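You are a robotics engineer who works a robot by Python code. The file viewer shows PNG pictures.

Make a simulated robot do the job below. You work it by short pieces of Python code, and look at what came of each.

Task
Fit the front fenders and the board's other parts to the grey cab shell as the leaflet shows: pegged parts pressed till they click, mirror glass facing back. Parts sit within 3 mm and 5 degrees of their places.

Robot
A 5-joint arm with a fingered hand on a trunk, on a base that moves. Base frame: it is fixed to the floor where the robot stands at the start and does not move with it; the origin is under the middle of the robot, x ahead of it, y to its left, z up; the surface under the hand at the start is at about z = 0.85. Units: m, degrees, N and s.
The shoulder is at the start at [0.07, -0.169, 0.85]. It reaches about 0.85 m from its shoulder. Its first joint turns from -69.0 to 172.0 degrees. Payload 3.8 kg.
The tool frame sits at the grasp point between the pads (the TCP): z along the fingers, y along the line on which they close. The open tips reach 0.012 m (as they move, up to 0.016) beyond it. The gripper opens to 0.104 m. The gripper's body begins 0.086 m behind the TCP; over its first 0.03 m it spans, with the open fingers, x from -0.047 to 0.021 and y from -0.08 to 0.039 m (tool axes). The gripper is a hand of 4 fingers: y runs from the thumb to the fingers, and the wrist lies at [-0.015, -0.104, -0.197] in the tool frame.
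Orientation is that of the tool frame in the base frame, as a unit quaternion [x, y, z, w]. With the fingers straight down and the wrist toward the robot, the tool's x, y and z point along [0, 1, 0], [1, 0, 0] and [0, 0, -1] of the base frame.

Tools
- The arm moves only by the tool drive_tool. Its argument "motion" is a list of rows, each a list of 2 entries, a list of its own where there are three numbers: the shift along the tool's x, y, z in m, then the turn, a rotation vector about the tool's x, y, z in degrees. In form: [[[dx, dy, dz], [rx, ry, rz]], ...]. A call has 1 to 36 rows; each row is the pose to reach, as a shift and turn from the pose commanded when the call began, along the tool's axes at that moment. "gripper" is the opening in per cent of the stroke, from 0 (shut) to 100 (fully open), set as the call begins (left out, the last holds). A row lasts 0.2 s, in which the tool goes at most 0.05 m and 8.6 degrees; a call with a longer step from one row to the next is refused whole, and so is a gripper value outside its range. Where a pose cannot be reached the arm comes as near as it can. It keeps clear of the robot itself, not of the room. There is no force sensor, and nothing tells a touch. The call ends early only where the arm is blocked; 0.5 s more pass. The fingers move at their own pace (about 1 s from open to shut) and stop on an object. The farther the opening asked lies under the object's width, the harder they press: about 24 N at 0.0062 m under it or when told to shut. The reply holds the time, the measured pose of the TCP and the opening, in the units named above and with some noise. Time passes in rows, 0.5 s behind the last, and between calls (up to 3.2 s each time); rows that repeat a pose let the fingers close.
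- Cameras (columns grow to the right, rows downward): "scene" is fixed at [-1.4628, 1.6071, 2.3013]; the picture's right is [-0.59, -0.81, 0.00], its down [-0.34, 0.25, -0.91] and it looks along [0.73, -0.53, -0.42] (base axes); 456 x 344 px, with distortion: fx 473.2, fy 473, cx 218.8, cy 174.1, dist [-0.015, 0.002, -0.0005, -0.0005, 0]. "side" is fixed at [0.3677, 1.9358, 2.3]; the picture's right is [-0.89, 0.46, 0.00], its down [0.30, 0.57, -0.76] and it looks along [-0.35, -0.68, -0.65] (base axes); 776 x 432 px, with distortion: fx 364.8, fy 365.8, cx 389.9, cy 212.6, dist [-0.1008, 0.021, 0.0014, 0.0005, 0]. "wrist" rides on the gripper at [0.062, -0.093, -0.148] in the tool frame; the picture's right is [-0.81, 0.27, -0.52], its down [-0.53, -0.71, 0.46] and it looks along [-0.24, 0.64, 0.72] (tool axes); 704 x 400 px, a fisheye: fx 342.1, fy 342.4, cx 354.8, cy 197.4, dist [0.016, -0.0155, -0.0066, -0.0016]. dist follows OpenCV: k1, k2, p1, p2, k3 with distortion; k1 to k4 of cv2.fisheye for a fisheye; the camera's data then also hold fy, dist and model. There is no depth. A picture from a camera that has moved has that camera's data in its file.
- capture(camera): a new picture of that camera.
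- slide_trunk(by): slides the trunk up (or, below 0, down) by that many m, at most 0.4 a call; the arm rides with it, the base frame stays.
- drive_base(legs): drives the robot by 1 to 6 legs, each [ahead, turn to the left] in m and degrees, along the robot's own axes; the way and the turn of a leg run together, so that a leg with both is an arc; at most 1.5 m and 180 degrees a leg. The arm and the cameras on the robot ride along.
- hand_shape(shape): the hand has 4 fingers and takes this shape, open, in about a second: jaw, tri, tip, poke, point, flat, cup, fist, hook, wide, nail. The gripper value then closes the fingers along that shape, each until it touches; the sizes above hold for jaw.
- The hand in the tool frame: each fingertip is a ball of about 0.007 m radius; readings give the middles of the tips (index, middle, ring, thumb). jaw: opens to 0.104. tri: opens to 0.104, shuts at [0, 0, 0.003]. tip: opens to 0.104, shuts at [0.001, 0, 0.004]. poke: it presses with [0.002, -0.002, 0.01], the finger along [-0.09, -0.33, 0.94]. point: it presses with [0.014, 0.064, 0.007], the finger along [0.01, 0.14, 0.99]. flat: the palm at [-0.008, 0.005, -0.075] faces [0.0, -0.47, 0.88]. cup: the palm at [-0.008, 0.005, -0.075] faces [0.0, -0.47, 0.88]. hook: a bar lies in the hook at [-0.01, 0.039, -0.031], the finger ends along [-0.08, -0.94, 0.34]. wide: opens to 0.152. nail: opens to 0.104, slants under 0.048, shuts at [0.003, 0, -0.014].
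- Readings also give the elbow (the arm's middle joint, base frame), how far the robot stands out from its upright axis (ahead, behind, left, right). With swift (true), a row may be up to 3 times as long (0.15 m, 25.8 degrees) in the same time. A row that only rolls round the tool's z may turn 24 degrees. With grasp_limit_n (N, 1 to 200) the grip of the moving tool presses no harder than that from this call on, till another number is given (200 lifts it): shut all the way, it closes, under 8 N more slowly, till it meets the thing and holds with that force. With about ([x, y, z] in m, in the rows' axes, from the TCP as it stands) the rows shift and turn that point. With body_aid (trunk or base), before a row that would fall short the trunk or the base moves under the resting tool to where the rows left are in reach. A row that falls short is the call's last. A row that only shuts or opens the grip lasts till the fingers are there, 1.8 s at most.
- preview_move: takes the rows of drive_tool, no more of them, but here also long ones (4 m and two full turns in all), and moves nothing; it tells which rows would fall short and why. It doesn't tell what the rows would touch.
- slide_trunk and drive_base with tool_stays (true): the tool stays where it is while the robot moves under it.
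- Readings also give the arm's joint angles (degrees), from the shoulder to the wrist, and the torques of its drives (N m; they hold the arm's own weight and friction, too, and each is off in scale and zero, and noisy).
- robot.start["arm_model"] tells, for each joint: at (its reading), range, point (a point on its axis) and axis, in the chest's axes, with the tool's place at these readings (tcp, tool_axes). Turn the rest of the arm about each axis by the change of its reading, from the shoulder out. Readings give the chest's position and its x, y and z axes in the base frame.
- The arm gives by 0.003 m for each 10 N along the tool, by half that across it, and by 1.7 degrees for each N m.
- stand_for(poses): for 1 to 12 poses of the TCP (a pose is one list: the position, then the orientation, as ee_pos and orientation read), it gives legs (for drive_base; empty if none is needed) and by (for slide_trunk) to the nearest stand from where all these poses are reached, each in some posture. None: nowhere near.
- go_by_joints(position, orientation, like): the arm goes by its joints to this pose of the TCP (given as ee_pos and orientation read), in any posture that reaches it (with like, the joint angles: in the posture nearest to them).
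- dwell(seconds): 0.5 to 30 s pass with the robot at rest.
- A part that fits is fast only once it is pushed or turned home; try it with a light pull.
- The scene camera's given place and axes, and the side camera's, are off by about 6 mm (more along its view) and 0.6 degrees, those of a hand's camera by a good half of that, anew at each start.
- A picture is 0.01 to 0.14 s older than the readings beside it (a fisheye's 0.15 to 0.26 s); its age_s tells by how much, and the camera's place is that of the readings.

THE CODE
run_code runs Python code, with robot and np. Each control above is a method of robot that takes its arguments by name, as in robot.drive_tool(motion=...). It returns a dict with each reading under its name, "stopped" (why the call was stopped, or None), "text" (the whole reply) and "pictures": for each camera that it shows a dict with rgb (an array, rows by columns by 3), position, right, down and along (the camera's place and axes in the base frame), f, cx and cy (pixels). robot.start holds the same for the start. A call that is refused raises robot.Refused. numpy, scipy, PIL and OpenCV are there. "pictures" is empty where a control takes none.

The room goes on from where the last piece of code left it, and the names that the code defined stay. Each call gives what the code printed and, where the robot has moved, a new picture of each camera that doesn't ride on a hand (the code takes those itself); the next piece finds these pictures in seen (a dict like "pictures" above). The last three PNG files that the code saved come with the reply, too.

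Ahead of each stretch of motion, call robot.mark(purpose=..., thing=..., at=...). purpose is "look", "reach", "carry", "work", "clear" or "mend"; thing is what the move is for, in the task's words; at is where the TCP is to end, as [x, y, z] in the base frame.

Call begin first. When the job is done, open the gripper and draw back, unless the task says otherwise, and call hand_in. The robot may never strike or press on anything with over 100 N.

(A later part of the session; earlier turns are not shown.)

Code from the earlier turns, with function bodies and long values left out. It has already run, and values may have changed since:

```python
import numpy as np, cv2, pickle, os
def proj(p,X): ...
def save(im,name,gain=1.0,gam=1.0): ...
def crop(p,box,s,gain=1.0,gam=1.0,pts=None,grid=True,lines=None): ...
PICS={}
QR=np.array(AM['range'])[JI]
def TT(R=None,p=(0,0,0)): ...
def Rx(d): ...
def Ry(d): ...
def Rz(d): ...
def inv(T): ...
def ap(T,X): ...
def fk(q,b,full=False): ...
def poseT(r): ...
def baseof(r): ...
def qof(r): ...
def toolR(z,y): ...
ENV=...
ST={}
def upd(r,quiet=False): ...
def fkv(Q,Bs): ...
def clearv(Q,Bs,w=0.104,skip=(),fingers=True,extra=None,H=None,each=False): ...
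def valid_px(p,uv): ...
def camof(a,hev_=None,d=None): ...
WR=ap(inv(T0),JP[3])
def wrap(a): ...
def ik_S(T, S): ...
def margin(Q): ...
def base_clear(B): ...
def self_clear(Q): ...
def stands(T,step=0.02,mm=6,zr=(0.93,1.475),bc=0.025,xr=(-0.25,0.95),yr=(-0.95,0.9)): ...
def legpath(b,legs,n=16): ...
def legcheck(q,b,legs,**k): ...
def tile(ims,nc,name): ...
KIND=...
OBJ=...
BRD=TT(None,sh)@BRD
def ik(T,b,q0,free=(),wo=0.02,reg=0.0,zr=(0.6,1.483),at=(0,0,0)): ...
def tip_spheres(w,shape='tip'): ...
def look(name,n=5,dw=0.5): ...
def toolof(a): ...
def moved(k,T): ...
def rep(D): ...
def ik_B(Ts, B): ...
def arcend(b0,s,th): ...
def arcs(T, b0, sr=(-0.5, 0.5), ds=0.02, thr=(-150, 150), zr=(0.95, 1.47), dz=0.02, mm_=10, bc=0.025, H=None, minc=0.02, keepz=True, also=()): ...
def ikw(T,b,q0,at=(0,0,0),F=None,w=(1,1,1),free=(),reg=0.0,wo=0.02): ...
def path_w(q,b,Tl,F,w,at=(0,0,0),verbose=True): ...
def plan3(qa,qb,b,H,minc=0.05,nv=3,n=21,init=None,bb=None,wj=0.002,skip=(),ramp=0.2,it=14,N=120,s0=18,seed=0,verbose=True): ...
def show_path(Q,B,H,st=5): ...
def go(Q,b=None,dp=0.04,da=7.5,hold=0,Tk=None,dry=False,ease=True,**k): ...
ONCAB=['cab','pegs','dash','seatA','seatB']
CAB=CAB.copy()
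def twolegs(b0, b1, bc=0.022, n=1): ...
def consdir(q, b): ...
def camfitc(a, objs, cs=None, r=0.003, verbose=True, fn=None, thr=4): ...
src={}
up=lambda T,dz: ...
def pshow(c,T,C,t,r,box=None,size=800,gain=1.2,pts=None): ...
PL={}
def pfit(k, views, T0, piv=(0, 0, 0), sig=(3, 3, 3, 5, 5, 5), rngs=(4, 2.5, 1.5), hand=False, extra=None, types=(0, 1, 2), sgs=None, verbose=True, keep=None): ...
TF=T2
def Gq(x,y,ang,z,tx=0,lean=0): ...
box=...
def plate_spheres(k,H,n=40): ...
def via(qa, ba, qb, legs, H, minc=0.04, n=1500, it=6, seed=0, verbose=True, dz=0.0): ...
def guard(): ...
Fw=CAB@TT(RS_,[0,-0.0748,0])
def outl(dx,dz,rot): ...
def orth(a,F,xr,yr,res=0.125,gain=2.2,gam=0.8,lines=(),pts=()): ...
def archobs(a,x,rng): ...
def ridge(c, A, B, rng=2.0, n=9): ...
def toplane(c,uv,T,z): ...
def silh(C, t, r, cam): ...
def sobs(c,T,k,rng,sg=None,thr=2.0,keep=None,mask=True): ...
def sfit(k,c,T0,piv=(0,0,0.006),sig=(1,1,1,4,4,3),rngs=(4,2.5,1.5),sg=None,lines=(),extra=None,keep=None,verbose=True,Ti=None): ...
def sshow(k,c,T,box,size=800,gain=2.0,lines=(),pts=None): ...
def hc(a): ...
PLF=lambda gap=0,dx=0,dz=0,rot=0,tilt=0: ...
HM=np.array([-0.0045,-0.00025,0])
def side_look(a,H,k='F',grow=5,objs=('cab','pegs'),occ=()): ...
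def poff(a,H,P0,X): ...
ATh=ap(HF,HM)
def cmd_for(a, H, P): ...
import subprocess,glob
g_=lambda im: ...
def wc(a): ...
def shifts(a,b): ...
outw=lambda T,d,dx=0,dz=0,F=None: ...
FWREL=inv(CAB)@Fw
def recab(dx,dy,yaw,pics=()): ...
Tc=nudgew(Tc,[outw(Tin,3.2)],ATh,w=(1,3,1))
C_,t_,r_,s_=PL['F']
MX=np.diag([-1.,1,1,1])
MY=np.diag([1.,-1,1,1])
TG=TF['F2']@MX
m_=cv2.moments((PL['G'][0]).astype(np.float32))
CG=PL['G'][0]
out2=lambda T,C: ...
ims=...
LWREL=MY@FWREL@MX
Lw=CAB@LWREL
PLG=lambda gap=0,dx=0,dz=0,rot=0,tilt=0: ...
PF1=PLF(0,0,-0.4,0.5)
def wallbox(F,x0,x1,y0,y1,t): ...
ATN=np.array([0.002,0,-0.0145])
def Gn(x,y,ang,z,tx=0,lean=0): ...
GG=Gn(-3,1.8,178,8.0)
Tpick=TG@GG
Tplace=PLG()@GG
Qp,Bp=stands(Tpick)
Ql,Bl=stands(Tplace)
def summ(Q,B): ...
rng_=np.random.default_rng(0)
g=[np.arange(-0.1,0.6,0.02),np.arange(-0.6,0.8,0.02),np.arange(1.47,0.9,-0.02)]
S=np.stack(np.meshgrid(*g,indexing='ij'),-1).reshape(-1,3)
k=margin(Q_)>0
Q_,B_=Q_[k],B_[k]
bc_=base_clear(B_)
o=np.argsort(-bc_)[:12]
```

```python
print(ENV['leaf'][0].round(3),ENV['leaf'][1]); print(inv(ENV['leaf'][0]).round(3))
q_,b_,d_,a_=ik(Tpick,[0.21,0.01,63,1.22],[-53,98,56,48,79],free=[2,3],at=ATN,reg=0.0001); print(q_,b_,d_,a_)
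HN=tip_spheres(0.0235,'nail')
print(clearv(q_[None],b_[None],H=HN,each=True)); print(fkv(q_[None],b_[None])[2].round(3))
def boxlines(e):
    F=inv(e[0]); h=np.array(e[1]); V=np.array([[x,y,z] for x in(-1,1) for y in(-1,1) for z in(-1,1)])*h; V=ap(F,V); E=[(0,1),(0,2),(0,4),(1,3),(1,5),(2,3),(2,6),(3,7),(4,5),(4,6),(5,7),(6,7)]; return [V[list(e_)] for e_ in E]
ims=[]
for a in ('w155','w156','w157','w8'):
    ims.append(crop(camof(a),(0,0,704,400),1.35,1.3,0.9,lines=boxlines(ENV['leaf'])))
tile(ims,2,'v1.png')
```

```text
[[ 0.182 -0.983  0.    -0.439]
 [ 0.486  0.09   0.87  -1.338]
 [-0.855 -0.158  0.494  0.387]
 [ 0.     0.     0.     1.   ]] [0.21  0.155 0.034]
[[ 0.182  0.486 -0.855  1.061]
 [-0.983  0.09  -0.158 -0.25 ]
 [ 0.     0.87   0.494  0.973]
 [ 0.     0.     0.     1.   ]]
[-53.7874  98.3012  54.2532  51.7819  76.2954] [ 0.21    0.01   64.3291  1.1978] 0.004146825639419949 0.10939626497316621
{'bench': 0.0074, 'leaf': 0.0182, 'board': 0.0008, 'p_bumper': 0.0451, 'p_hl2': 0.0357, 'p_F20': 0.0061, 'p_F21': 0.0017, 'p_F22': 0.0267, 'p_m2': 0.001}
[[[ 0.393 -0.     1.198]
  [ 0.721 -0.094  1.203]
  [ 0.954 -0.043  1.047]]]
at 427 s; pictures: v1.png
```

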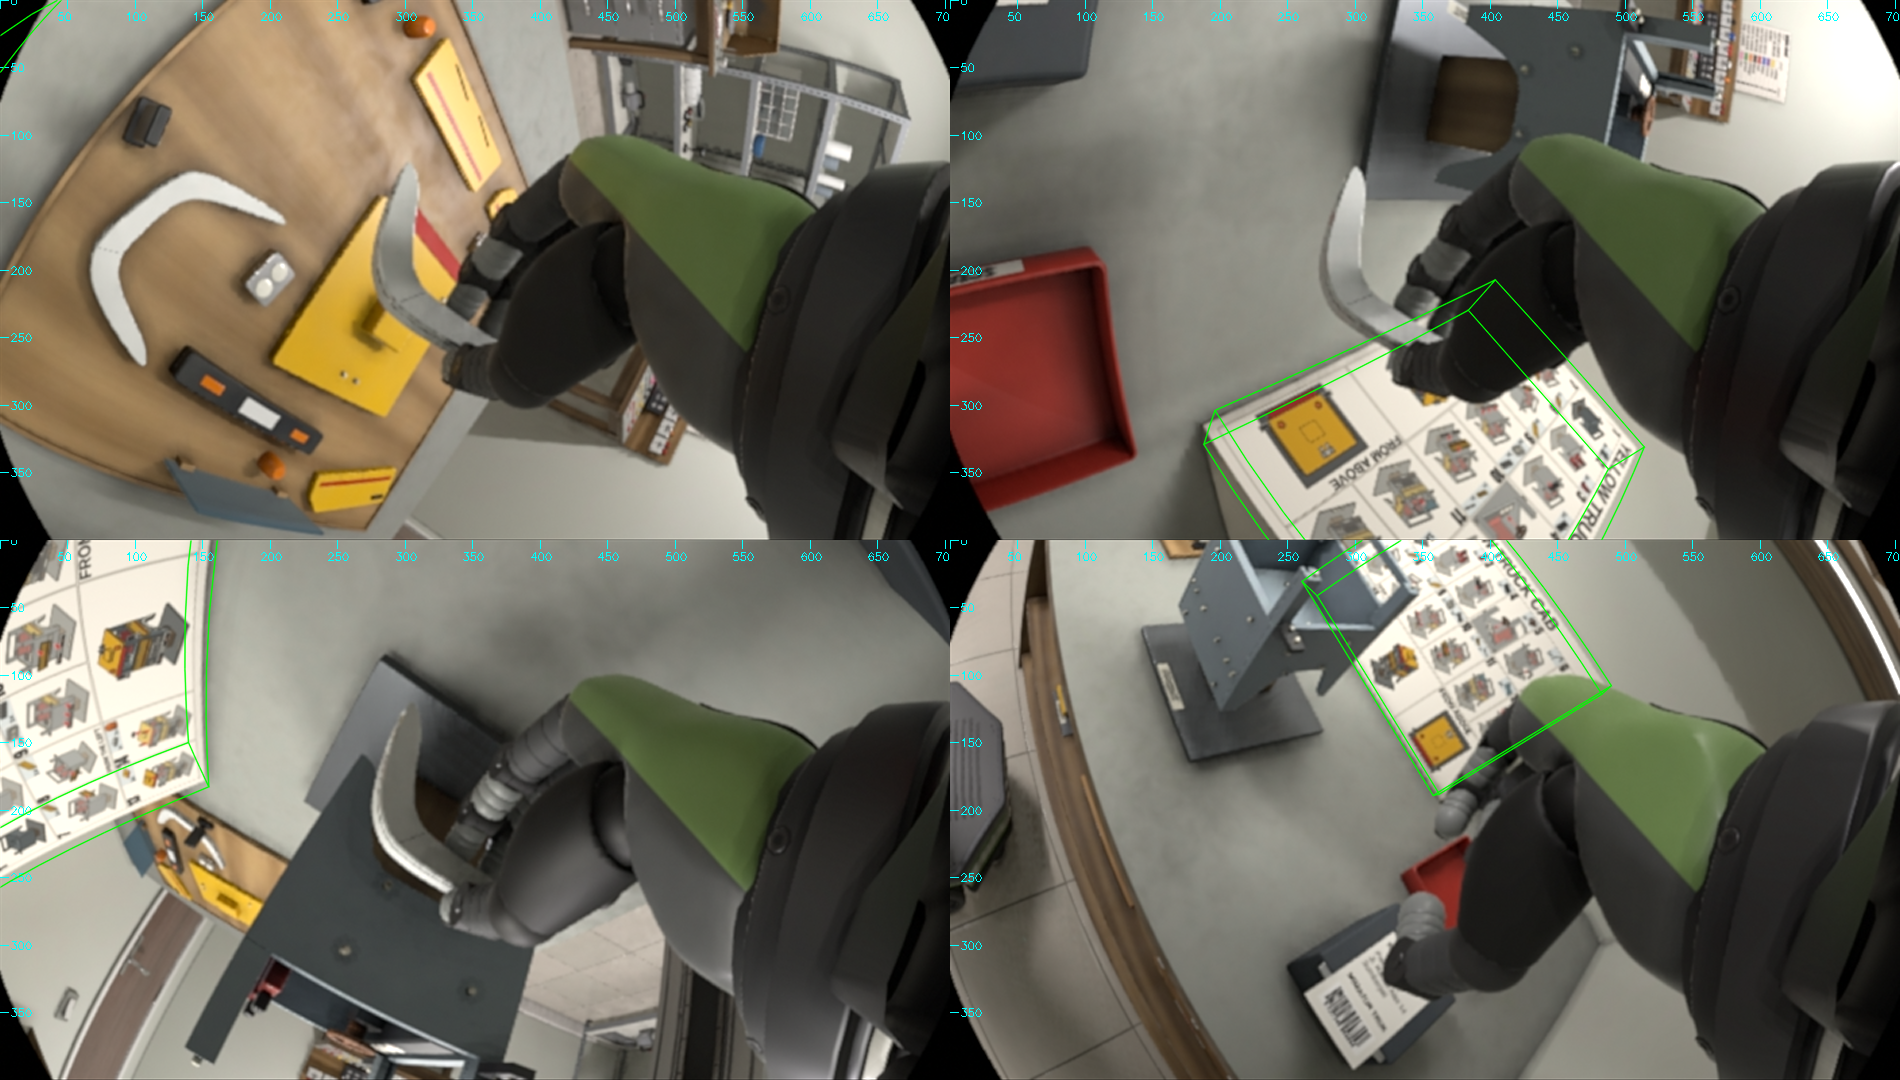

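```python
e_=ENV['leaf']; ENV['leaf']=(TT(None,[0,0,0.015])@e_[0],e_[1])
GG=Gn(-5.5,1.8,178.3,8.0); HG0=inv(GG); Tpick=TG@GG; Tplace=PLG()@GG
b0=ST['b'].copy()
R1=arcs(Tpick,b0,sr=(-0.3,0.3),ds=0.05,dz=0.04,mm_=6,minc=0.015); R2=arcs(Tplace,b0,sr=(-0.3,0.3),ds=0.05,dz=0.04,mm_=6,minc=0.015)
for R_ in (R1,R2):
    print(len(R_)); 
    for s in np.unique(R_[:,9]):
        r=R_[R_[:,9]==s]; r=r[np.argsort(r[:,8])]; r=r[np.unique(np.linspace(0,len(r)-1,4).astype(int))]
        print(np.c_[r[:,:5].round(0),r[:,5:].round(2),margin(r[:,:5]).round(0)])
```

```text
7
[[ 127.     96.     25.   -106.    -85.      0.2    -0.21  106.51    0.99   -0.05   89.22    9.  ]
 [ 128.    101.     23.   -103.    -87.      0.2    -0.21  108.93    1.03   -0.05   91.64   11.  ]
 [ 128.    104.     19.    -97.    -90.      0.2    -0.21  110.25    1.07   -0.05   92.96    7.  ]
 [ -53.     96.     36.     57.     91.      0.19   -0.2    85.39    1.15   -0.05   68.1    13.  ]]
[[-49.   113.    59.    46.    95.     0.22  -0.17  67.93   1.11  -0.    50.64  17.  ]
 [-51.   107.    58.    45.    91.     0.22  -0.17  72.05   1.15  -0.    54.76  15.  ]]
5
[[  31.     50.     24.   -105.    -51.      0.08   -0.35   87.73    1.35   -0.25   70.44   10.  ]]
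[[  25.     44.     35.   -107.    -48.      0.1    -0.31   80.98    1.39   -0.2    63.69    8.  ]]
[[  18.     40.     43.   -107.    -45.      0.12   -0.27   76.68    1.43   -0.15   59.39    8.  ]
 [  22.     39.     25.    -94.    -43.      0.13   -0.27   80.96    1.47   -0.15   63.67   13.  ]]
[[  12.     36.     47.   -105.    -42.      0.15   -0.24   74.03    1.47   -0.1    56.74   10.  ]]
at 427 s; pictures: none, as the robot has not moved
```

```python
def spots(T,XY,zr=(0.95,1.47),dz=0.02,mm_=8,H=None,minc=0.015,bc=0.022,thr=(-60,170)):
    # stands at given floor spots from which T is reached exactly; rows q(5), b(4), spot index
    XY=np.atleast_2d(XY); Z=np.arange(zr[1],zr[0]-1e-6,-dz); TH=np.arange(thr[0],thr[1]+0.1,3.0); i,z,th=np.meshgrid(np.arange(len(XY)),Z,TH,indexing='ij'); B=np.c_[XY[i.ravel()],th.ravel(),z.ravel()]
    g=np.concatenate([ik_B(T,B[j:j+100000])[1] for j in range(0,len(B),100000)]).reshape(i.shape)
    k=(g[...,:-1]*g[...,1:]<=0)&(np.abs(g[...,:-1])<20)&(np.abs(g[...,1:])<20); f=g[...,:-1][k]/(g[...,:-1][k]-g[...,1:][k]+1e-12); I_=i[...,:-1][k]
    B=np.c_[XY[I_],th[...,:-1][k]+3*f,z[...,:-1][k]]
    if len(B)==0: return np.zeros((0,10))
    Q,g=ik_B(T,B); ok=(np.abs(g)<0.5)&(margin(Q)>mm_)&(base_clear(B)>bc); R=np.c_[Q,B,I_][ok]
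    if len(R): R=R[self_clear(R[:,:5])>0.01]
    if len(R): R=R[np.concatenate([clearv(R[j:j+4000,:5],R[j:j+4000,5:9],H=np.array([[*WR,0.04]]) if H is None else H) for j in range(0,len(R),4000)])>minc]
    return R
XY=np.array([(x,y) for x in np.arange(0.05,0.30,0.025) for y in np.arange(-0.35,0.45,0.04)])
Rp=spots(Tpick,XY); Rl=spots(Tplace,XY)
out=[]
for i in range(len(XY)):
    a,b_=Rp[Rp[:,9]==i],Rl[Rl[:,9]==i]
    if len(a) and len(b_):
        c=np.abs(a[:,None,8]-b_[None,:,8])/0.15+np.abs(a[:,None,7]-b_[None,:,7])/45+np.abs(a[:,8]-b0[3])[:,None]/0.15+0.1*np.maximum(14-margin(a[:,:5]),0)[:,None]+0.1*np.maximum(14-margin(b_[:,:5]),0)[None]; u,v=np.unravel_index(c.argmin(),c.shape)
        out.append((c[u,v]+twolegs(b0,a[u,5:9])[0][0] if twolegs(b0,a[u,5:9]) else 99,a[u],b_[v]))
out.sort(key=lambda o:o[0])
for c,a,b_ in out[:8]: print(round(c,2),a[:5].round(0),a[5:9].round(2),'|',b_[:5].round(0),b_[7:9].round(2),twolegs(b0,a[5:9]))
```

```text
6.35 [-54.  97.  49.  54.  79.] [ 0.2  -0.03 69.4   1.19] | [  -9.   37.   76. -107.  -44.] [56.78  1.47] [(3.44, [[-0.16, 51.0], [0.26, 1.1]])]
6.51 [-54.  90.  32.  65.  81.] [ 0.18 -0.07 80.13  1.17] | [  -3.   37.   69. -106.  -44.] [60.2   1.47] [(3.24, [[-0.12, 63.0], [0.185, -0.2]])]
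6.61 [-54.  96.  48.  57.  76.] [ 0.2   0.01 66.87  1.19] | [ -11.   38.   76. -104.  -45.] [53.75  1.47] [(3.93, [[-0.21, 50.0], [0.34, -0.4]])]
6.66 [-54.  91.  32.  67.  78.] [ 0.18 -0.03 76.82  1.17] | [  -5.   38.   70. -104.  -46.] [57.21  1.47] [(3.59, [[-0.16, 59.0], [0.256, 0.5]])]
6.79 [-54.  88.  29.  71.  76.] [ 0.18  0.01 76.01  1.17] | [  -7.   39.   70. -101.  -47.] [54.26  1.47] [(3.89, [[-0.18, 59.0], [0.311, -0.3]])]
7.0 [-55.  95.  46.  60.  74.] [ 0.2   0.05 65.12  1.19] | [ -12.   39.   76. -101.  -47.] [50.74  1.47] [(4.51, [[-0.27, 49.0], [0.429, -1.2]])]
7.32 [-51. 110.  63.  49.  81.] [ 0.23  0.01 55.63  1.15] | [ -14.   37.   81. -106.  -43.] [53.54  1.47] [(4.31, [[-0.29, 39.0], [0.418, -0.7]])]
7.56 [-52. 106.  60.  51.  77.] [ 0.23  0.05 55.42  1.17] | [ -15.   39.   81. -103.  -45.] [50.42  1.47] [(5.03, [[-0.37, 38.0], [0.525, 0.1]])]
at 427 s; pictures: none, as the robot has not moved
```

```python
for k in ['doorR','doorL','panel','grille','bumper','hl1','hl2','roof']:
    o=OBJ[k]; print(k,rep(inv(BRD)@o['T']),o.get('mirror'))
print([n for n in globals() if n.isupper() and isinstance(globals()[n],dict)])
print(subprocess.run("grep -n -i -A7 'def m_door\|def door' lib*.py | cut -c1-330",shell=True,capture_output=True,text=True).stdout)
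def bestviews(P,n=4,nrm=(0,0,1)):
    o=[]
    for a,p in PICS.items():
        if not a.startswith('w') or 'mask' not in p or p['mask'] is None: continue
        c=camof(a); v=c['position']-P; d=np.linalg.norm(v); cs=v@np.array(nrm)/d
        uv=proj(c,P[None]+np.array([[0,0,0],[.03,0,0],[-.03,0,0],[0,.03,0],[0,-.03,0]]))
        if cs>0.2 and (-v)@c['along']>0 and valid_px(c,uv).all(): o.append((round(d/np.sqrt(cs),3),a))
    return sorted(o)[:n]
for k in ['doorR','doorL']: print(k,bestviews(OBJ[k]['T'][:3,3],8))
```

```text
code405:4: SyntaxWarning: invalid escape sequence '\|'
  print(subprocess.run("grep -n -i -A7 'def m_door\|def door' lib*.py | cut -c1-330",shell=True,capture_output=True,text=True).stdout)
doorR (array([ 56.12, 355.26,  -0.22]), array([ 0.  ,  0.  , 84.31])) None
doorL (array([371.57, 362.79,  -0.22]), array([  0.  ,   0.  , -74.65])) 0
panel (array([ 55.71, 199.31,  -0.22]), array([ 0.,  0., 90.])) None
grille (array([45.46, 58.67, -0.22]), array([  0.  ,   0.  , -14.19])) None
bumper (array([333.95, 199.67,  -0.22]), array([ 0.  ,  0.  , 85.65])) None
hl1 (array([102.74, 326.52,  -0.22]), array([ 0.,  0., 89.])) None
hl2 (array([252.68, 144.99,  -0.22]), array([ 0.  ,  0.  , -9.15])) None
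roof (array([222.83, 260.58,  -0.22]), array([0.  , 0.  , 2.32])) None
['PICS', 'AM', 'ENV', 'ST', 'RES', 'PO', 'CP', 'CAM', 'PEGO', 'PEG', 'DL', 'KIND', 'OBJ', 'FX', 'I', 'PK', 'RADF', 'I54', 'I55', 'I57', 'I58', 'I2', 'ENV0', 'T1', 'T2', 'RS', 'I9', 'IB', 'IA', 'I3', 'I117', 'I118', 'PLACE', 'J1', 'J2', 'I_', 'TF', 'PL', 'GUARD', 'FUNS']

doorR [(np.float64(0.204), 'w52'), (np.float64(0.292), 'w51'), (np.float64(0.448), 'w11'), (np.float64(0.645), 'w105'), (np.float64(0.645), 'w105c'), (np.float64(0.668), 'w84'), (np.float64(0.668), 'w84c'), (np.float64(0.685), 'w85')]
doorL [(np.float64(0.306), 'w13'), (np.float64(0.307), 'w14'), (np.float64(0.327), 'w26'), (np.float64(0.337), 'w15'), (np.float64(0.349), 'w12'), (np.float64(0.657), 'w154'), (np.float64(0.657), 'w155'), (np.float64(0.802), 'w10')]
at 427 s; pictures: none, as the robot has not moved
```

```python
print({k:(v if not callable(v) else 'fn') for k,v in KIND.items()} if len(str(KIND))<1500 else list(KIND))
print(KIND['door'])
ims=[]
for k,vs in (('doorR',['w52','w51','w11']),('doorL',['w13','w26','w15'])):
    for a in vs: ims.append(orth(a,OBJ[k]['T']@TT(None,[0,0,0.008]),(-75,75),(-40,40),res=0.16,gain=1.1,gam=1.0))
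tile([ims[i] for i in (0,3,1,4,2,5)],2,'v1.png')
```

```text
['cab', 'roof', 'panel', 'door', 'grille', 'bumper', 'hl', 'dash', 'seat', 'pegs', 'wheel', 'fender']
(<function doorK at 0x7f7298cf8a40>, {'l': np.float64(58.09601481862834), 'h': np.float64(21.942263744953657), 'cx': np.float64(-43.48774006661403), 'cy': np.float64(1.6314395999063727), 't': np.float64(8.199377691564802), 'sx0': np.float64(-51.83464435586074), 'sx1': np.float64(51.29054288418505), 's0': np.float64(-13.785222933766606), 's1': np.float64(-9.144208461438158)})
at 427 s; pictures: v1.png
```

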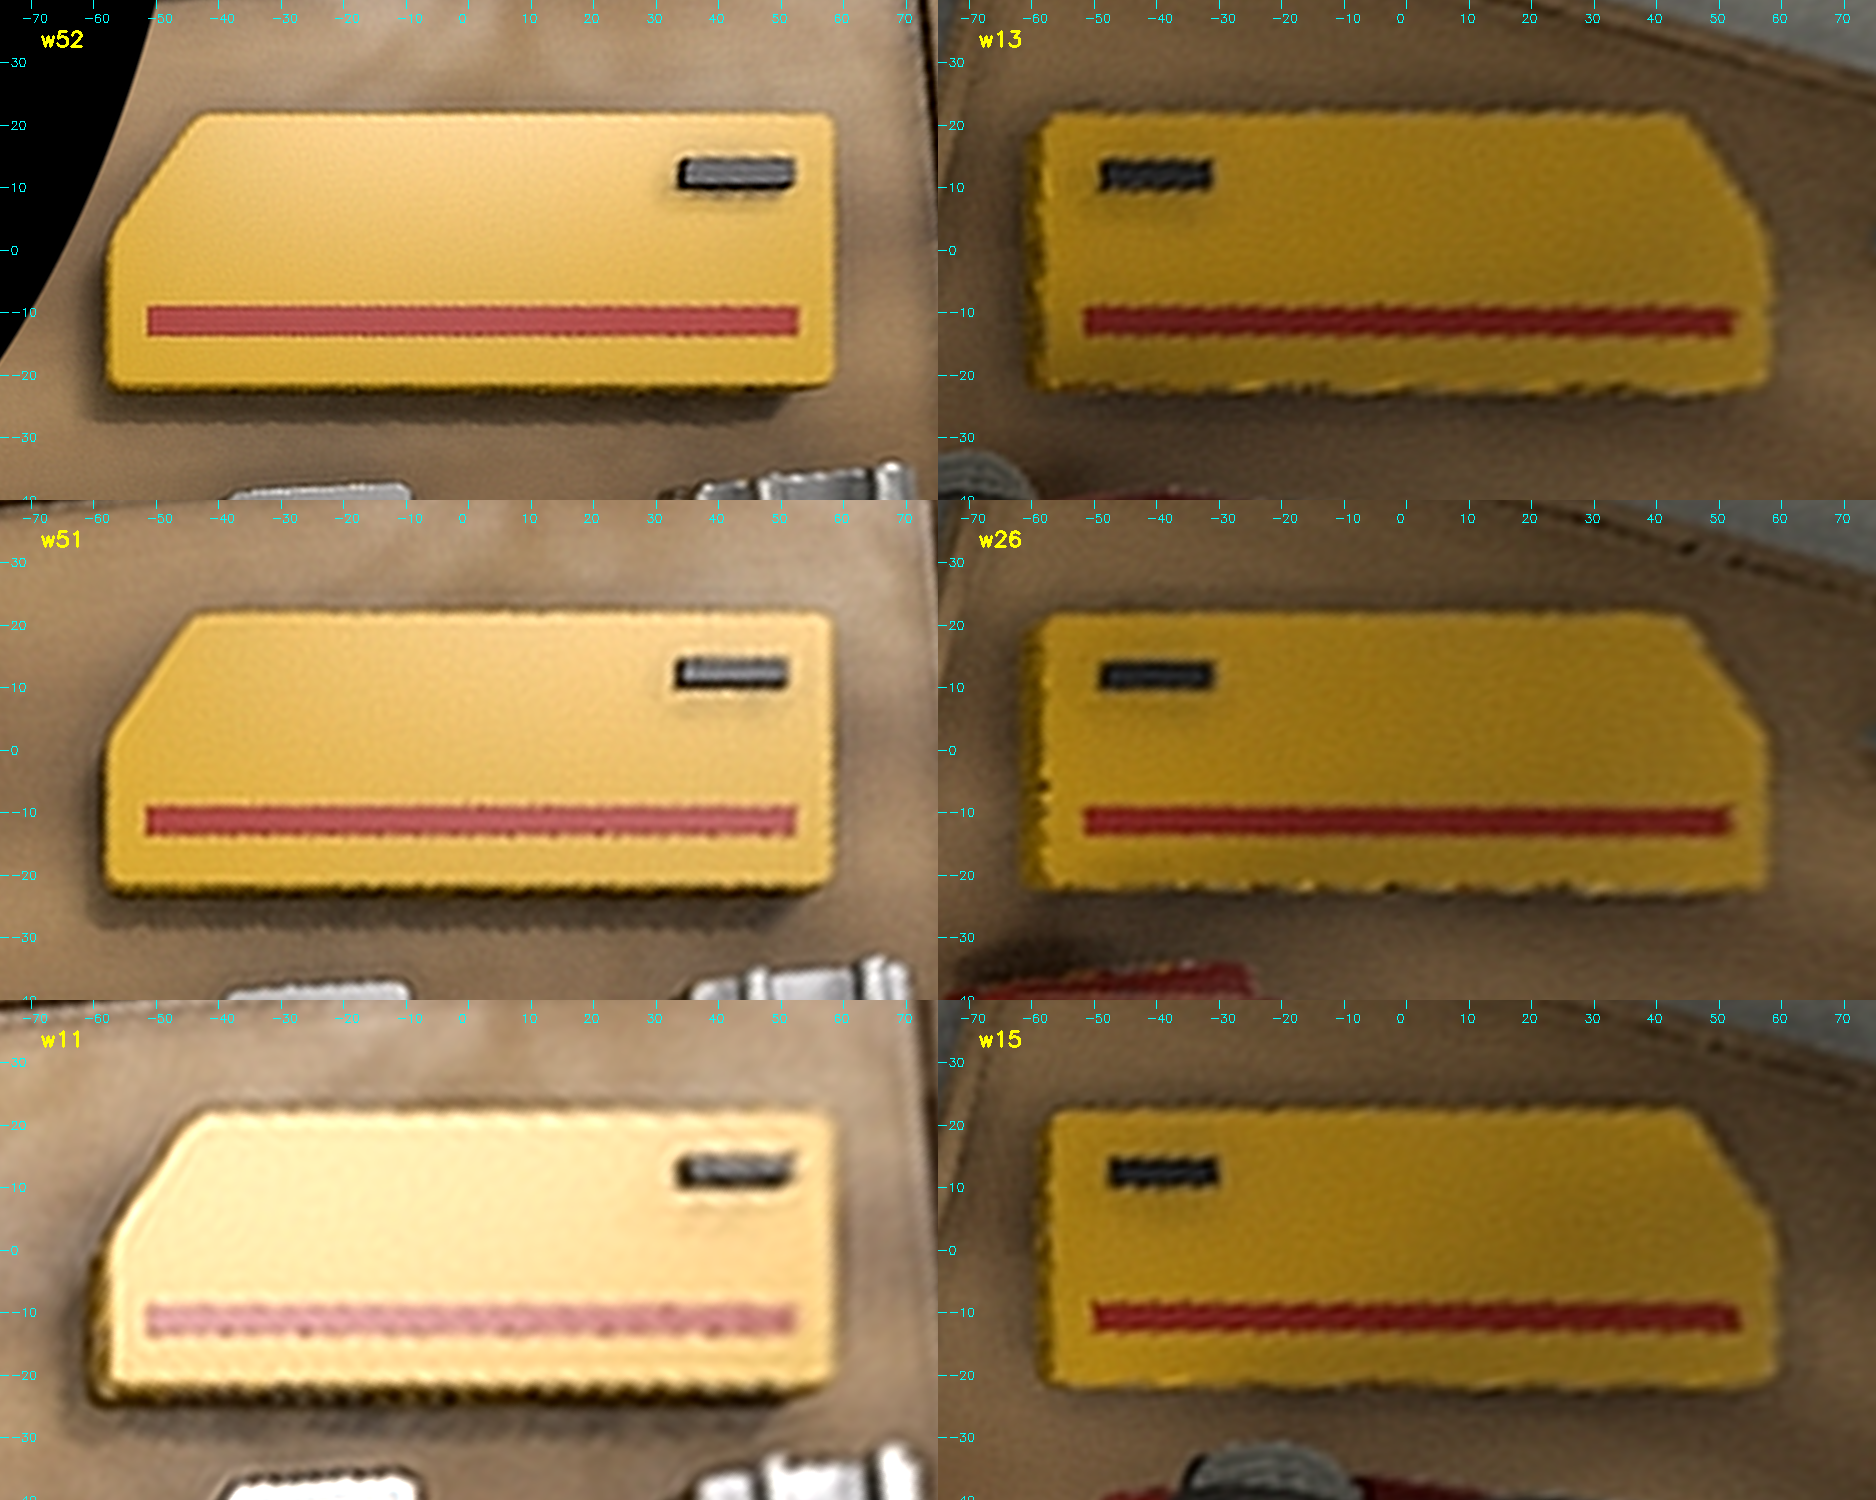

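```python
HN=tip_spheres(0.0235,'nail'); HNG=np.r_[tip_spheres(0.011,'nail'),plate_spheres('G',HG0)]
for xy in [(0.2,-0.03),(0.19,-0.01),(0.205,0.02),(0.18,0.03)]:
    a=spots(Tpick,[xy],dz=0.02,mm_=6); b_=spots(Tplace,[xy],dz=0.03,mm_=4)
    print(xy)
    for r in list(a)+list(b_): print('  ',r[:5].round(0),r[7:9].round(2),margin(r[:5]).round(0),consdir(r[:5],r[5:9])[0],'bc %.3f'%base_clear(r[5:9])[0])
```

```text
(0.2, -0.03)
   [-54.  91.  45.  56.  77.] [73.49  1.21] [12.] [0.2  0.87 0.45] bc 0.025
   [-54.  97.  49.  54.  79.] [69.4   1.19] [12.] [-0.24 -0.86 -0.44] bc 0.030
   [-53. 101.  52.  54.  81.] [66.13  1.17] [13.] [-0.28 -0.85 -0.44] bc 0.035
   [-52. 105.  54.  54.  82.] [63.42  1.15] [14.] [-0.31 -0.84 -0.44] bc 0.040
   [-51. 109.  55.  54.  84.] [61.12  1.13] [15.] [-0.34 -0.83 -0.44] bc 0.044
   [-50. 112.  56.  55.  86.] [59.16  1.11] [16.] [-0.36 -0.82 -0.44] bc 0.049
   [-49. 115.  56.  56.  88.] [57.48  1.09] [17.] [-0.38 -0.81 -0.44] bc 0.052
   [-48. 117.  56.  57.  89.] [56.06  1.07] [18.] [-0.39 -0.81 -0.44] bc 0.056
   [-46. 119.  56.  59.  91.] [54.86  1.05] [20.] [-0.4  -0.8  -0.44] bc 0.059
   [-45. 121.  55.  60.  92.] [53.87  1.03] [21.] [-0.4  -0.8  -0.44] bc 0.061
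   [-44. 123.  54.  62.  93.] [53.08  1.01] [22.] [-0.4  -0.8  -0.45] bc 0.061
   [-43. 125.  53.  64.  95.] [52.46  0.99] [22.] [-0.39 -0.8  -0.45] bc 0.061
   [  -9.   37.   76. -107.  -44.] [56.78  1.47] [8.] [-0.93 -0.23  0.29] bc 0.054
(0.19, -0.01)
   [-54.  86.  35.  64.  74.] [77.84  1.21] [12.] [0.2  0.87 0.45] bc 0.029
   [-54.  93.  42.  60.  77.] [71.79  1.19] [12.] [-0.23 -0.87 -0.44] bc 0.034
   [-53.  98.  46.  59.  79.] [67.81  1.17] [13.] [-0.26 -0.86 -0.44] bc 0.039
   [-53. 102.  48.  58.  81.] [64.68  1.15] [13.] [-0.29 -0.85 -0.44] bc 0.045
   [-52. 106.  50.  58.  83.] [62.1   1.13] [14.] [-0.32 -0.84 -0.44] bc 0.049
   [-51. 110.  51.  59.  84.] [59.94  1.11] [15.] [-0.34 -0.83 -0.44] bc 0.054
   [-50. 112.  51.  60.  86.] [58.15  1.09] [16.] [-0.36 -0.83 -0.44] bc 0.058
   [-48. 115.  51.  61.  87.] [56.62  1.07] [18.] [-0.37 -0.82 -0.44] bc 0.062
   [-47. 117.  51.  63.  89.] [55.37  1.05] [19.] [-0.38 -0.82 -0.44] bc 0.065
   [-46. 119.  51.  64.  90.] [54.33  1.03] [20.] [-0.38 -0.81 -0.44] bc 0.068
   [-45. 121.  50.  66.  92.] [53.51  1.01] [21.] [-0.38 -0.81 -0.45] bc 0.068
   [-44. 123.  49.  68.  93.] [52.89  0.99] [22.] [-0.37 -0.81 -0.45] bc 0.068
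   [-43. 124.  47.  71.  94.] [52.47  0.97] [23.] [-0.36 -0.81 -0.45] bc 0.068
   [-43. 125.  45.  73.  95.] [52.24  0.95] [22.] [-0.35 -0.82 -0.46] bc 0.068
   [  -8.   38.   74. -104.  -45.] [55.41  1.47] [11.] [-0.94 -0.21  0.26] bc 0.065
   [  -8.   39.   80. -110.  -47.] [53.26  1.44] [5.] [-0.95 -0.2   0.23] bc 0.068
(0.205, 0.02)
   [-54.  98.  51.  55.  76.] [64.77  1.19] [12.] [-0.3  -0.85 -0.43] bc 0.025
   [-53. 102.  53.  55.  78.] [61.6   1.17] [13.] [-0.34 -0.84 -0.43] bc 0.032
   [-52. 106.  55.  55.  80.] [58.95  1.15] [14.] [-0.37 -0.83 -0.42] bc 0.037
   [-51. 109.  56.  56.  81.] [56.69  1.13] [15.] [-0.4  -0.81 -0.42] bc 0.043
   [-50. 112.  57.  56.  83.] [54.78  1.11] [16.] [-0.42 -0.8  -0.42] bc 0.048
   [-49. 115.  57.  58.  85.] [53.15  1.09] [17.] [-0.43 -0.8  -0.42] bc 0.049
   [-47. 118.  57.  59.  86.] [51.77  1.07] [19.] [-0.44 -0.79 -0.42] bc 0.049
   [-46. 120.  57.  60.  88.] [50.61  1.05] [20.] [-0.45 -0.79 -0.43] bc 0.049
   [-45. 122.  56.  62.  89.] [49.66  1.03] [21.] [-0.45 -0.78 -0.43] bc 0.049
   [-44. 123.  55.  64.  90.] [48.9   1.01] [22.] [-0.45 -0.78 -0.43] bc 0.049
   [-43. 125.  54.  66.  92.] [48.3   0.99] [22.] [-0.44 -0.78 -0.44] bc 0.049
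   [-42. 126.  53.  68.  93.] [47.89  0.97] [21.] [-0.43 -0.79 -0.44] bc 0.049
   [-41. 128.  51.  71.  94.] [47.64  0.95] [19.] [-0.42 -0.79 -0.45] bc 0.049
   [ -12.   38.   77. -103.  -45.] [52.92  1.47] [12.] [-0.94 -0.22  0.27] bc 0.049
   [ -11.   40.   84. -109.  -47.] [50.66  1.44] [6.] [-0.95 -0.2   0.24] bc 0.049
(0.18, 0.03)
   [-54.  92.  35.  68.  75.] [70.92  1.17] [12.] [0.26 0.86 0.44] bc 0.040
   [-54.  98.  40.  66.  77.] [66.26  1.15] [12.] [-0.28 -0.85 -0.44] bc 0.046
   [-53. 103.  42.  65.  79.] [63.    1.13] [13.] [-0.31 -0.85 -0.43] bc 0.052
   [-52. 106.  44.  65.  81.] [60.46  1.11] [14.] [-0.33 -0.84 -0.43] bc 0.057
   [-51. 109.  45.  66.  83.] [58.4   1.09] [15.] [-0.34 -0.83 -0.43] bc 0.062
   [-50. 112.  45.  67.  84.] [56.7   1.07] [16.] [-0.35 -0.83 -0.43] bc 0.066
   [-49. 115.  45.  68.  86.] [55.33  1.05] [17.] [-0.36 -0.83 -0.44] bc 0.070
   [-48. 117.  44.  70.  87.] [54.22  1.03] [18.] [-0.36 -0.82 -0.44] bc 0.073
   [-47. 119.  43.  72.  89.] [53.38  1.01] [19.] [-0.36 -0.82 -0.44] bc 0.073
   [-46. 120.  42.  74.  90.] [52.77  0.99] [20.] [-0.35 -0.82 -0.44] bc 0.073
   [-45. 121.  40.  76.  91.] [52.4   0.97] [21.] [-0.34 -0.83 -0.45] bc 0.073
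   [-44. 123.  38.  79.  92.] [52.27  0.95] [22.] [-0.32 -0.83 -0.45] bc 0.073
   [  -8.   39.   71. -100.  -48.] [52.67  1.47] [15.] [-0.96 -0.18  0.2 ] bc 0.073
   [  -8.   41.   78. -106.  -50.] [50.36  1.44] [9.] [-0.97 -0.16  0.18] bc 0.073
   [  -7.   42.   84. -111.  -52.] [48.3   1.41] [4.] [-0.98 -0.14  0.14] bc 0.073
at 427 s; pictures: none, as the robot has not moved
```

```python
qP,bP,d_,a_=ik(Tpick,[0.203,0.015,53.5,1.09],[-49,115,57,58,85],free=[3],at=ATN); print(qP,bP,d_,a_)
qL,bL,d_,a_=ik(Tplace,[0.203,0.015,53.5,1.47],[-12,38,77,-103,-45],free=[3],at=ATN); print(qL,bL,d_,a_)
legs=twolegs(b0,bP,n=3); print(legs); legs=legs[0][1]
Tret=outw(Tc,45,0,0)
Qret=path_w(ik(Tc,b0,ST['q'],at=ATh)[0],b0,[outw(Tc,0.5),outw(Tc,10),outw(Tc,25),Tret],CAB,(1,1,1),at=ATh); qa=Qret[-1]
qpre=ikw(up(Tpick,55),bP,qP,at=ATN)[0]; print(qpre)
Hopen=tip_spheres(0.104,'tri')
qv,bv=via(qa,b0,qpre,legs,np.r_[Hopen,[[0.062,-0.05,-0.02,0.02]]],minc=0.06,dz=bP[3]-b0[3])
```

```text
[-48.4142 115.3756  56.3692  58.032   85.235 ] [ 0.203   0.015  53.5     1.0854] 2.61699350982948e-12 8.804133096263902e-12
[ -11.1132   38.043    76.2263 -103.2551  -44.9645] [ 0.203   0.015  53.5     1.4721] 4.0125770192081414e-13 5.347830642016869e-14
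[(4.81, [[-0.2, 51.0], [0.338, -0.2], [0.0, -14.6]]), (4.82, [[-0.2, 50.0], [0.337, 1.2], [0.0, -15.0]]), (4.83, [[-0.19, 53.0], [0.33, -1.7], [0.0, -15.1]])]
end q [ -46.8  107.8   77.2   69.9 -133.7] mm 0.00 deg [0.51 0.14 0.39]
[-45.6754 117.3727  49.8015  69.6056  88.5741]
via cost 0.88 [-40. 127.  49.  72.  35.] clear 0.060 tcp [ 0.911 -0.528  1.113] [0.974 0.132 1.001]
at 427 s; pictures: none, as the robot has not moved
```

```python
def twoarcs(b0,b1,bc=0.022,n=3):
    out=[]
    for T1 in np.arange(-170,171,2.0):
        T2=wrap(b1[2]-b0[2]-T1); M1=arcend(np.r_[0,0,b0[2]],np.array([1.0]),np.array([T1]))[0,:2]; M2=arcend(np.r_[0,0,b0[2]+T1],np.array([1.0]),np.array([T2]))[0,:2]; A=np.c_[M1,M2]
        if abs(np.linalg.det(A))<1e-3: continue
        s=np.linalg.solve(A,np.array(b1[:2])-b0[:2])
        if np.abs(s).max()>0.9: continue
        legs=[[round(float(s[0]),3),round(float(T1),1)],[round(float(s[1]),3),round(float(T2),1)]]; c=np.abs(s).sum()/0.25+(abs(T1)+abs(T2))/45+0.6; out.append((round(float(c),2),legs))
    out.sort(key=lambda o:o[0]); res=[]
    for c,legs in out:
        m=base_clear(legpath(b0,legs)).min()
        if m>bc: res.append((c,legs,round(float(m),3)))
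        if len(res)>=n: break
    return res
print(twoarcs(b0,bP)); print(base_clear(b0))
for bb_ in ([0.203,0.015,64,1.18],[0.2,-0.03,66,1.17]): print(twoarcs(b0,np.array(bb_),n=1),twolegs(b0,np.array(bb_)))
```

```text
[(5.03, [[-0.398, 36.0], [0.508, 0.2]], 0.052), (5.06, [[-0.391, 38.0], [0.503, -1.8]], 0.052), (5.08, [[-0.405, 34.0], [0.514, 2.2]], 0.051)]
[0.0572]
[(4.14, [[-0.248, 46.0], [0.377, 0.7]], 0.03)] [(4.1, [[-0.24, 47.0], [0.371, -0.3]])]
[(3.55, [[-0.185, 48.0], [0.281, 0.7]], 0.035)] [(3.53, [[-0.18, 49.0], [0.276, -0.3]])]
at 427 s; pictures: none, as the robot has not moved
```

```python
qP,bP,d_,a_=ik(Tpick,[0.2,0.015,65,b0[3]-0.012],[-54,98,51,55,76],free=[2],at=ATN); print(qP,bP,d_,a_,base_clear(bP))
legs=twolegs(b0,np.r_[bP[:3],b0[3]])[0][1]; print(legs)
qpre=ikw(up(Tpick,55),bP,qP,at=ATN)[0]
Hv=np.r_[tip_spheres(0.104,'tri'),[[0.062,-0.05,-0.02,0.02]]]
qv,bv=via(qa,b0,qpre,legs,Hv,minc=0.07)
Ht=tip_spheres(0.022,'tri')
Q1=plan3(qa,qv,b0,Ht,minc=0.04)
Qall=np.r_[Qret,Q1[1:]]; show_path(Qall,b0,Ht,6); print(legcheck(qv,b0,legs,H=Hv))
```

```text
[-53.872   97.3739  48.6139  56.8412  76.3193] [ 0.2     0.015  65.7862  1.1856] 2.4444217419384485e-13 9.95267302054376e-14 [0.0294]
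[[-0.23, 48.0], [0.361, 0.5]]
via cost 1.10 [-58. 139.  40.  61.  33.] clear 0.071 tcp [ 0.978 -0.512  1.058] [0.962 0.354 1.058]
plan cost 0.62 len 0.27 (direct 0.27) minclear 0.041 mid 0.063 margin 8 self 0.133
[[ -45.     109.      86.      61.    -131.       0.739   -0.364    0.973    0.001]
 [ -47.     109.      75.      71.    -126.       0.755   -0.414    0.978    0.047]
 [ -47.     114.      71.      73.    -101.       0.794   -0.428    0.99     0.063]
 [ -47.     118.      66.      73.     -75.       0.832   -0.442    1.001    0.079]
 [ -47.     123.      62.      72.     -50.       0.868   -0.458    1.013    0.1  ]
 [ -49.     128.      58.      69.     -25.       0.902   -0.473    1.026    0.108]
 [ -52.     133.      52.      66.      -0.       0.935   -0.489    1.04     0.136]
 [ -56.     138.      44.      63.      25.       0.968   -0.506    1.054    0.126]]
len 0.32 {'c_floor': 0.0044, 'c_front': 0.0491, 'c_rear': 0.0497, 'c_post': 0.0583, 'c_sideR': 0.0059, 'seatA': 0.0317, 'seatAb': 0.0445, 'dash': 0.0407, 'a_F1': 0.0006, 'a_F1a': 0.0181, 'a_F1b': 0.0133} self 0.133 margin 8
({}, 0.028, array([ 0.2012,  0.0143, 65.7898,  1.1976]))
at 427 s; pictures: none, as the robot has not moved
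```

```python
def mk(p,thing,T): robot.mark(purpose=p,thing=thing,at=[round(float(x),3) for x in T[:3,3]])
mk('clear','right front fender',fk(qv,b0))
Tc=go(Qall,b0,Tk=Tc,gripper=19)
mk('reach','left front fender',Tpick)
upd(robot.hand_shape(shape='nail'))
upd(robot.drive_base(legs=legs))
```

```text
rows 23 t 432.2 None q [-58.3 139.3  40.2  61.4  33.4] w 0.0198 tq [16.04  6.85 -2.58  0.1  -0.01] err [-0.72  0.67 -0.98] []
t 433.1 stop None tcp [0.9779, -0.5102, 1.0588] q [-58.2 139.3  40.3  61.4  33.3] b [ 0.2193 -0.1673 17.2771  1.1976] w 0.0962 tq [15.2   6.63 -3.07  0.02  0.04]
t 438.6 stop None tcp [0.9657, 0.3474, 1.0594] q [-58.2 139.3  40.3  61.4  33.4] b [ 0.2017  0.0141 65.1904  1.1974] w 0.0989 tq [16.1   6.37 -3.23 -0.03  0.05]
at 439 s; pictures: scene, side
```

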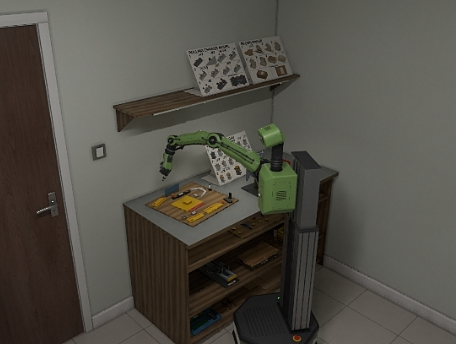

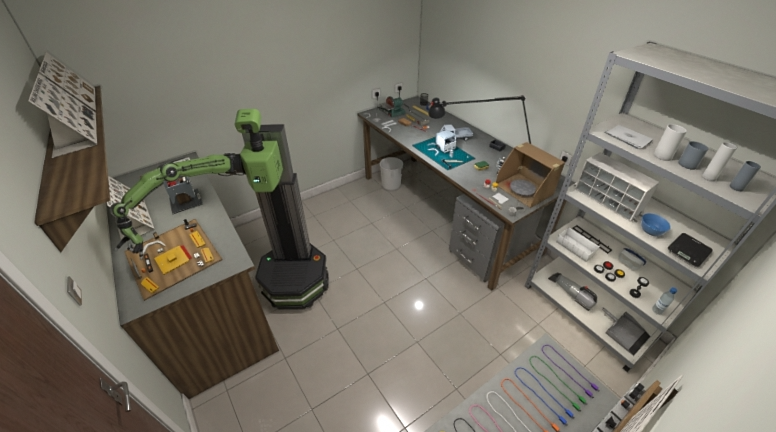

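```python
look('w173',dw=0)
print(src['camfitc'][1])
b1=ST['b'].copy()
qP,bP,d_,a_=ik(Tpick,b1,qP,free=[3],at=ATN); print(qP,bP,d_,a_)
save(cv2.resize(PICS['w173']['rgb'],None,fx=2,fy=2,interpolation=cv2.INTER_CUBIC),'v1.png')
```

```text
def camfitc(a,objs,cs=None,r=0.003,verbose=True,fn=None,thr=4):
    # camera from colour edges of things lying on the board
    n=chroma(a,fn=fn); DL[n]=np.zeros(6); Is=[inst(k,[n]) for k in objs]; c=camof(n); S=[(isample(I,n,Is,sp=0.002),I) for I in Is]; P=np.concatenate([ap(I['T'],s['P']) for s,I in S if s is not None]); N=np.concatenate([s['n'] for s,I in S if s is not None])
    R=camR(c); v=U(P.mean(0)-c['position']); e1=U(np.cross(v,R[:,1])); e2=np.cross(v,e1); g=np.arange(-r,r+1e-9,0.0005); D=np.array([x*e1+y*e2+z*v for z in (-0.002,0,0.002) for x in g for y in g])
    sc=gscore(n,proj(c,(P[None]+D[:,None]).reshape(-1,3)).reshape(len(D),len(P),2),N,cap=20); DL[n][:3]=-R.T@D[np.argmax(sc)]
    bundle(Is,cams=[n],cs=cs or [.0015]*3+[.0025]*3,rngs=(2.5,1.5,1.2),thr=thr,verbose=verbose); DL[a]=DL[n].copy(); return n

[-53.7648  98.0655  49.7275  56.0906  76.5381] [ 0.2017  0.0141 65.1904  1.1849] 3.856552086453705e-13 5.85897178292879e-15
at 439 s; pictures: v1.png
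```

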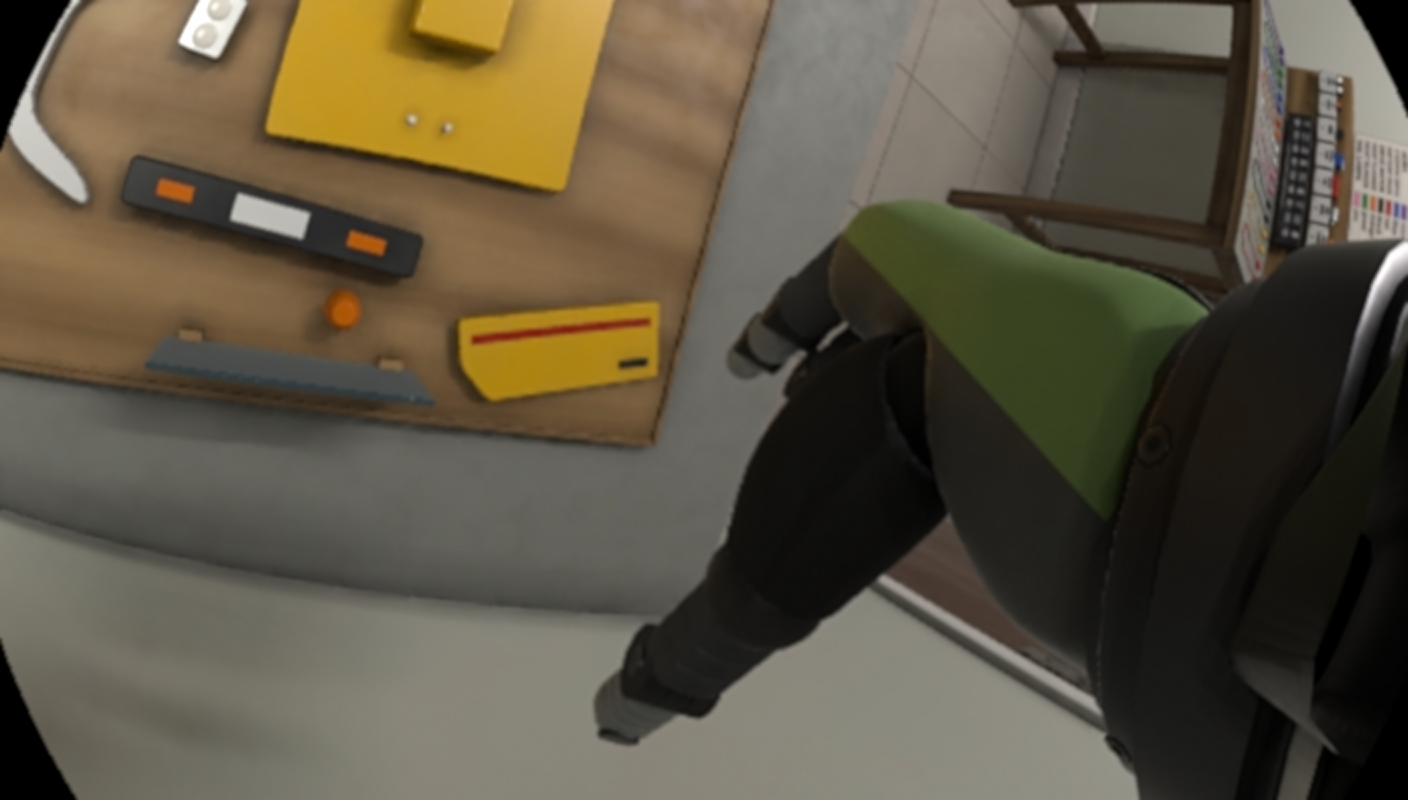

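```python
qpre=ikw(up(Tpick,22),bP,qP,at=ATN)[0]; qpre2=ikw(up(Tpick,60),bP,qP,at=ATN)[0]
Q1=plan3(ST['q'],qpre2,b1,tip_spheres(0.04,'nail'),minc=0.04); Qall=np.r_[Q1,np.linspace(qpre2,qpre,5)[1:]]; show_path(Qall,b1,HN,6)
Tc=go(Qall,b1,gripper=23)
upd(robot.slide_trunk(by=round(float(bP[3]-b1[3]),4)))
look('w174'); print(ST['r']['fingertips'])
n_=camfitc('w174',['roof','panel','grille','hl2'])
TG2=pfit('G',['w174'],TG,sig=(3,3,0.01,0.01,0.01,3))
print(rep(inv(TG)@TG2))
C_,t_,r_,_=PL['G']
tile([pshow(camof('w174'),TG2,C_,t_,r_,(240,110,440,330),900,1.3)],1,'v1.png')
```

```text
plan cost 0.44 len 0.32 (direct 0.32) minclear 0.030 mid 0.078 margin 8 self 0.132
[[-58.    139.     40.     61.     33.      0.965   0.348   1.058   0.14 ]
 [-57.    134.     41.     64.     42.      0.965   0.303   1.039   0.126]
 [-56.    129.     43.     66.     49.      0.963   0.26    1.018   0.115]
 [-55.    123.     43.     68.     56.      0.958   0.217   0.998   0.103]
 [-54.    118.     43.     70.     62.      0.954   0.175   0.978   0.096]
 [-54.    112.     42.     71.     70.      0.949   0.133   0.959   0.087]
 [-53.    105.     41.     72.     77.      0.943   0.09    0.939   0.056]
 [-53.    100.     43.     68.     79.      0.938   0.062   0.903   0.018]]
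len 0.36 {'bench': 0.0415, 'leaf': 0.036, 'board': 0.0349, 'p_F20': 0.0346, 'p_F21': 0.0278, 'p_F22': 0.0419, 'p_m2': 0.0128} self 0.132 margin 8
rows 14 t 441.7 None q [-53.2  99.   46.3  62.6  78.2] w 0.0233 tq [ 5.33 10.96 -1.57  0.34  0.01] err [ 0.16 -0.57  1.61] []
t 442.6 stop None tcp [0.9379, 0.0601, 0.8717] q [-53.2  99.1  45.9  63.   78.2] b [ 0.2018  0.0135 65.1904  1.1844] w 0.0233 tq [ 6.   10.55 -0.98  0.36  0.04]
[[0.0024, 0.0206, -0.0131], [-0.009, -0.0041, -0.0473], [-0.0251, -0.0062, -0.0548], [0.002, -0.0196, -0.015]]
Traceback (most recent call last):
  File "code413", line 6, in <module>
    n_=camfitc('w174',['roof','panel','grille','hl2'])
  File "code35", line 146, in roofK
    c=mm(c); return [bx(-c['hl'],c['hl'],-c['hw'],c['hw'],0,c['t']),bx(c['bx0'],c['bx1'],-c['bw'],c['bw'],c['t'],c['bh']),bx(-c['hl']-c['vl'],-c['hl'],-c['vw'],c['vw'],c['vz0'],c['vz1'])]
TypeError: 'int' object is not callable
at 443 s; pictures: scene, side
```

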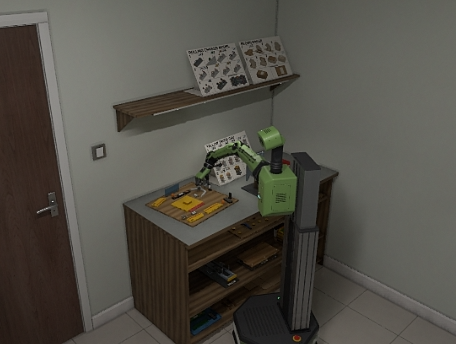

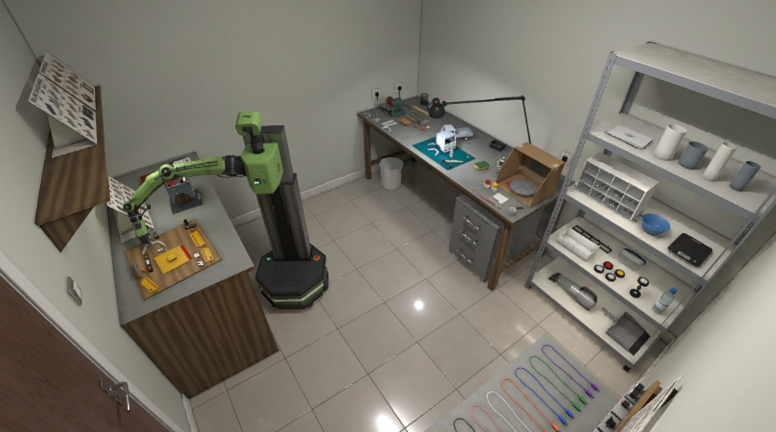

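```python
guard()
n_=camfitc('w174',['roof','panel','grille','hl2'])
TG2=pfit('G',['w174'],TG,sig=(3,3,0.01,0.01,0.01,3))
print(rep(inv(TG)@TG2))
C_,t_,r_,_=PL['G']
save(cv2.resize(PICS['w174']['rgb'],None,fx=2,fy=2,interpolation=cv2.INTER_CUBIC),'v2.png')
tile([pshow(camof('w174'),TG2,C_,t_,r_,(240,110,440,330),900,1.3)],1,'v1.png')
```

```text
RESTORED mm
  roof  w174c:848/0.48
  panel  w174c:304/0.57
  grille  w174c:82/1.03
  hl2  w174c:127/0.57
  cam w174c [-1.7  1.1 -2.7 -1.1  6.7  1.6]
 pfit G ['w174'] n 233 med 0.20 score 196 d [-0.22  1.37  0.   -0.   -0.   -0.88] sd [0.19 0.07 0.01 0.01 0.01 0.17]
Traceback (most recent call last):
  File "code414", line 4, in <module>
    print(rep(inv(TG)@TG2))
              ~~~~~~~^~~~
ValueError: setting an array element with a sequence. The requested array has an inhomogeneous shape after 1 dimensions. The detected shape was (2,) + inhomogeneous part.
at 443 s; pictures: none, as the robot has not moved
```

```python
TG2=TG2[0]
C_,t_,r_,_=PL['G']
save(cv2.resize(PICS['w174']['rgb'],None,fx=2,fy=2,interpolation=cv2.INTER_CUBIC),'v2.png')
tile([pshow(camof('w174'),TG2,C_,t_,r_,(220,110,440,330),900,1.3,pts=ap(toolof('w174'),np.array(ST['r']['fingertips'])[[0,3]]))],1,'v1.png')
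print(rep(inv(TG2)@toolof('w174')@TT(None,ATN)))
```

```text
(array([-5.58,  6.16, 31.76]), array([178.96,   0.33,   3.77]))
at 443 s; pictures: v2.png, v1.png
```

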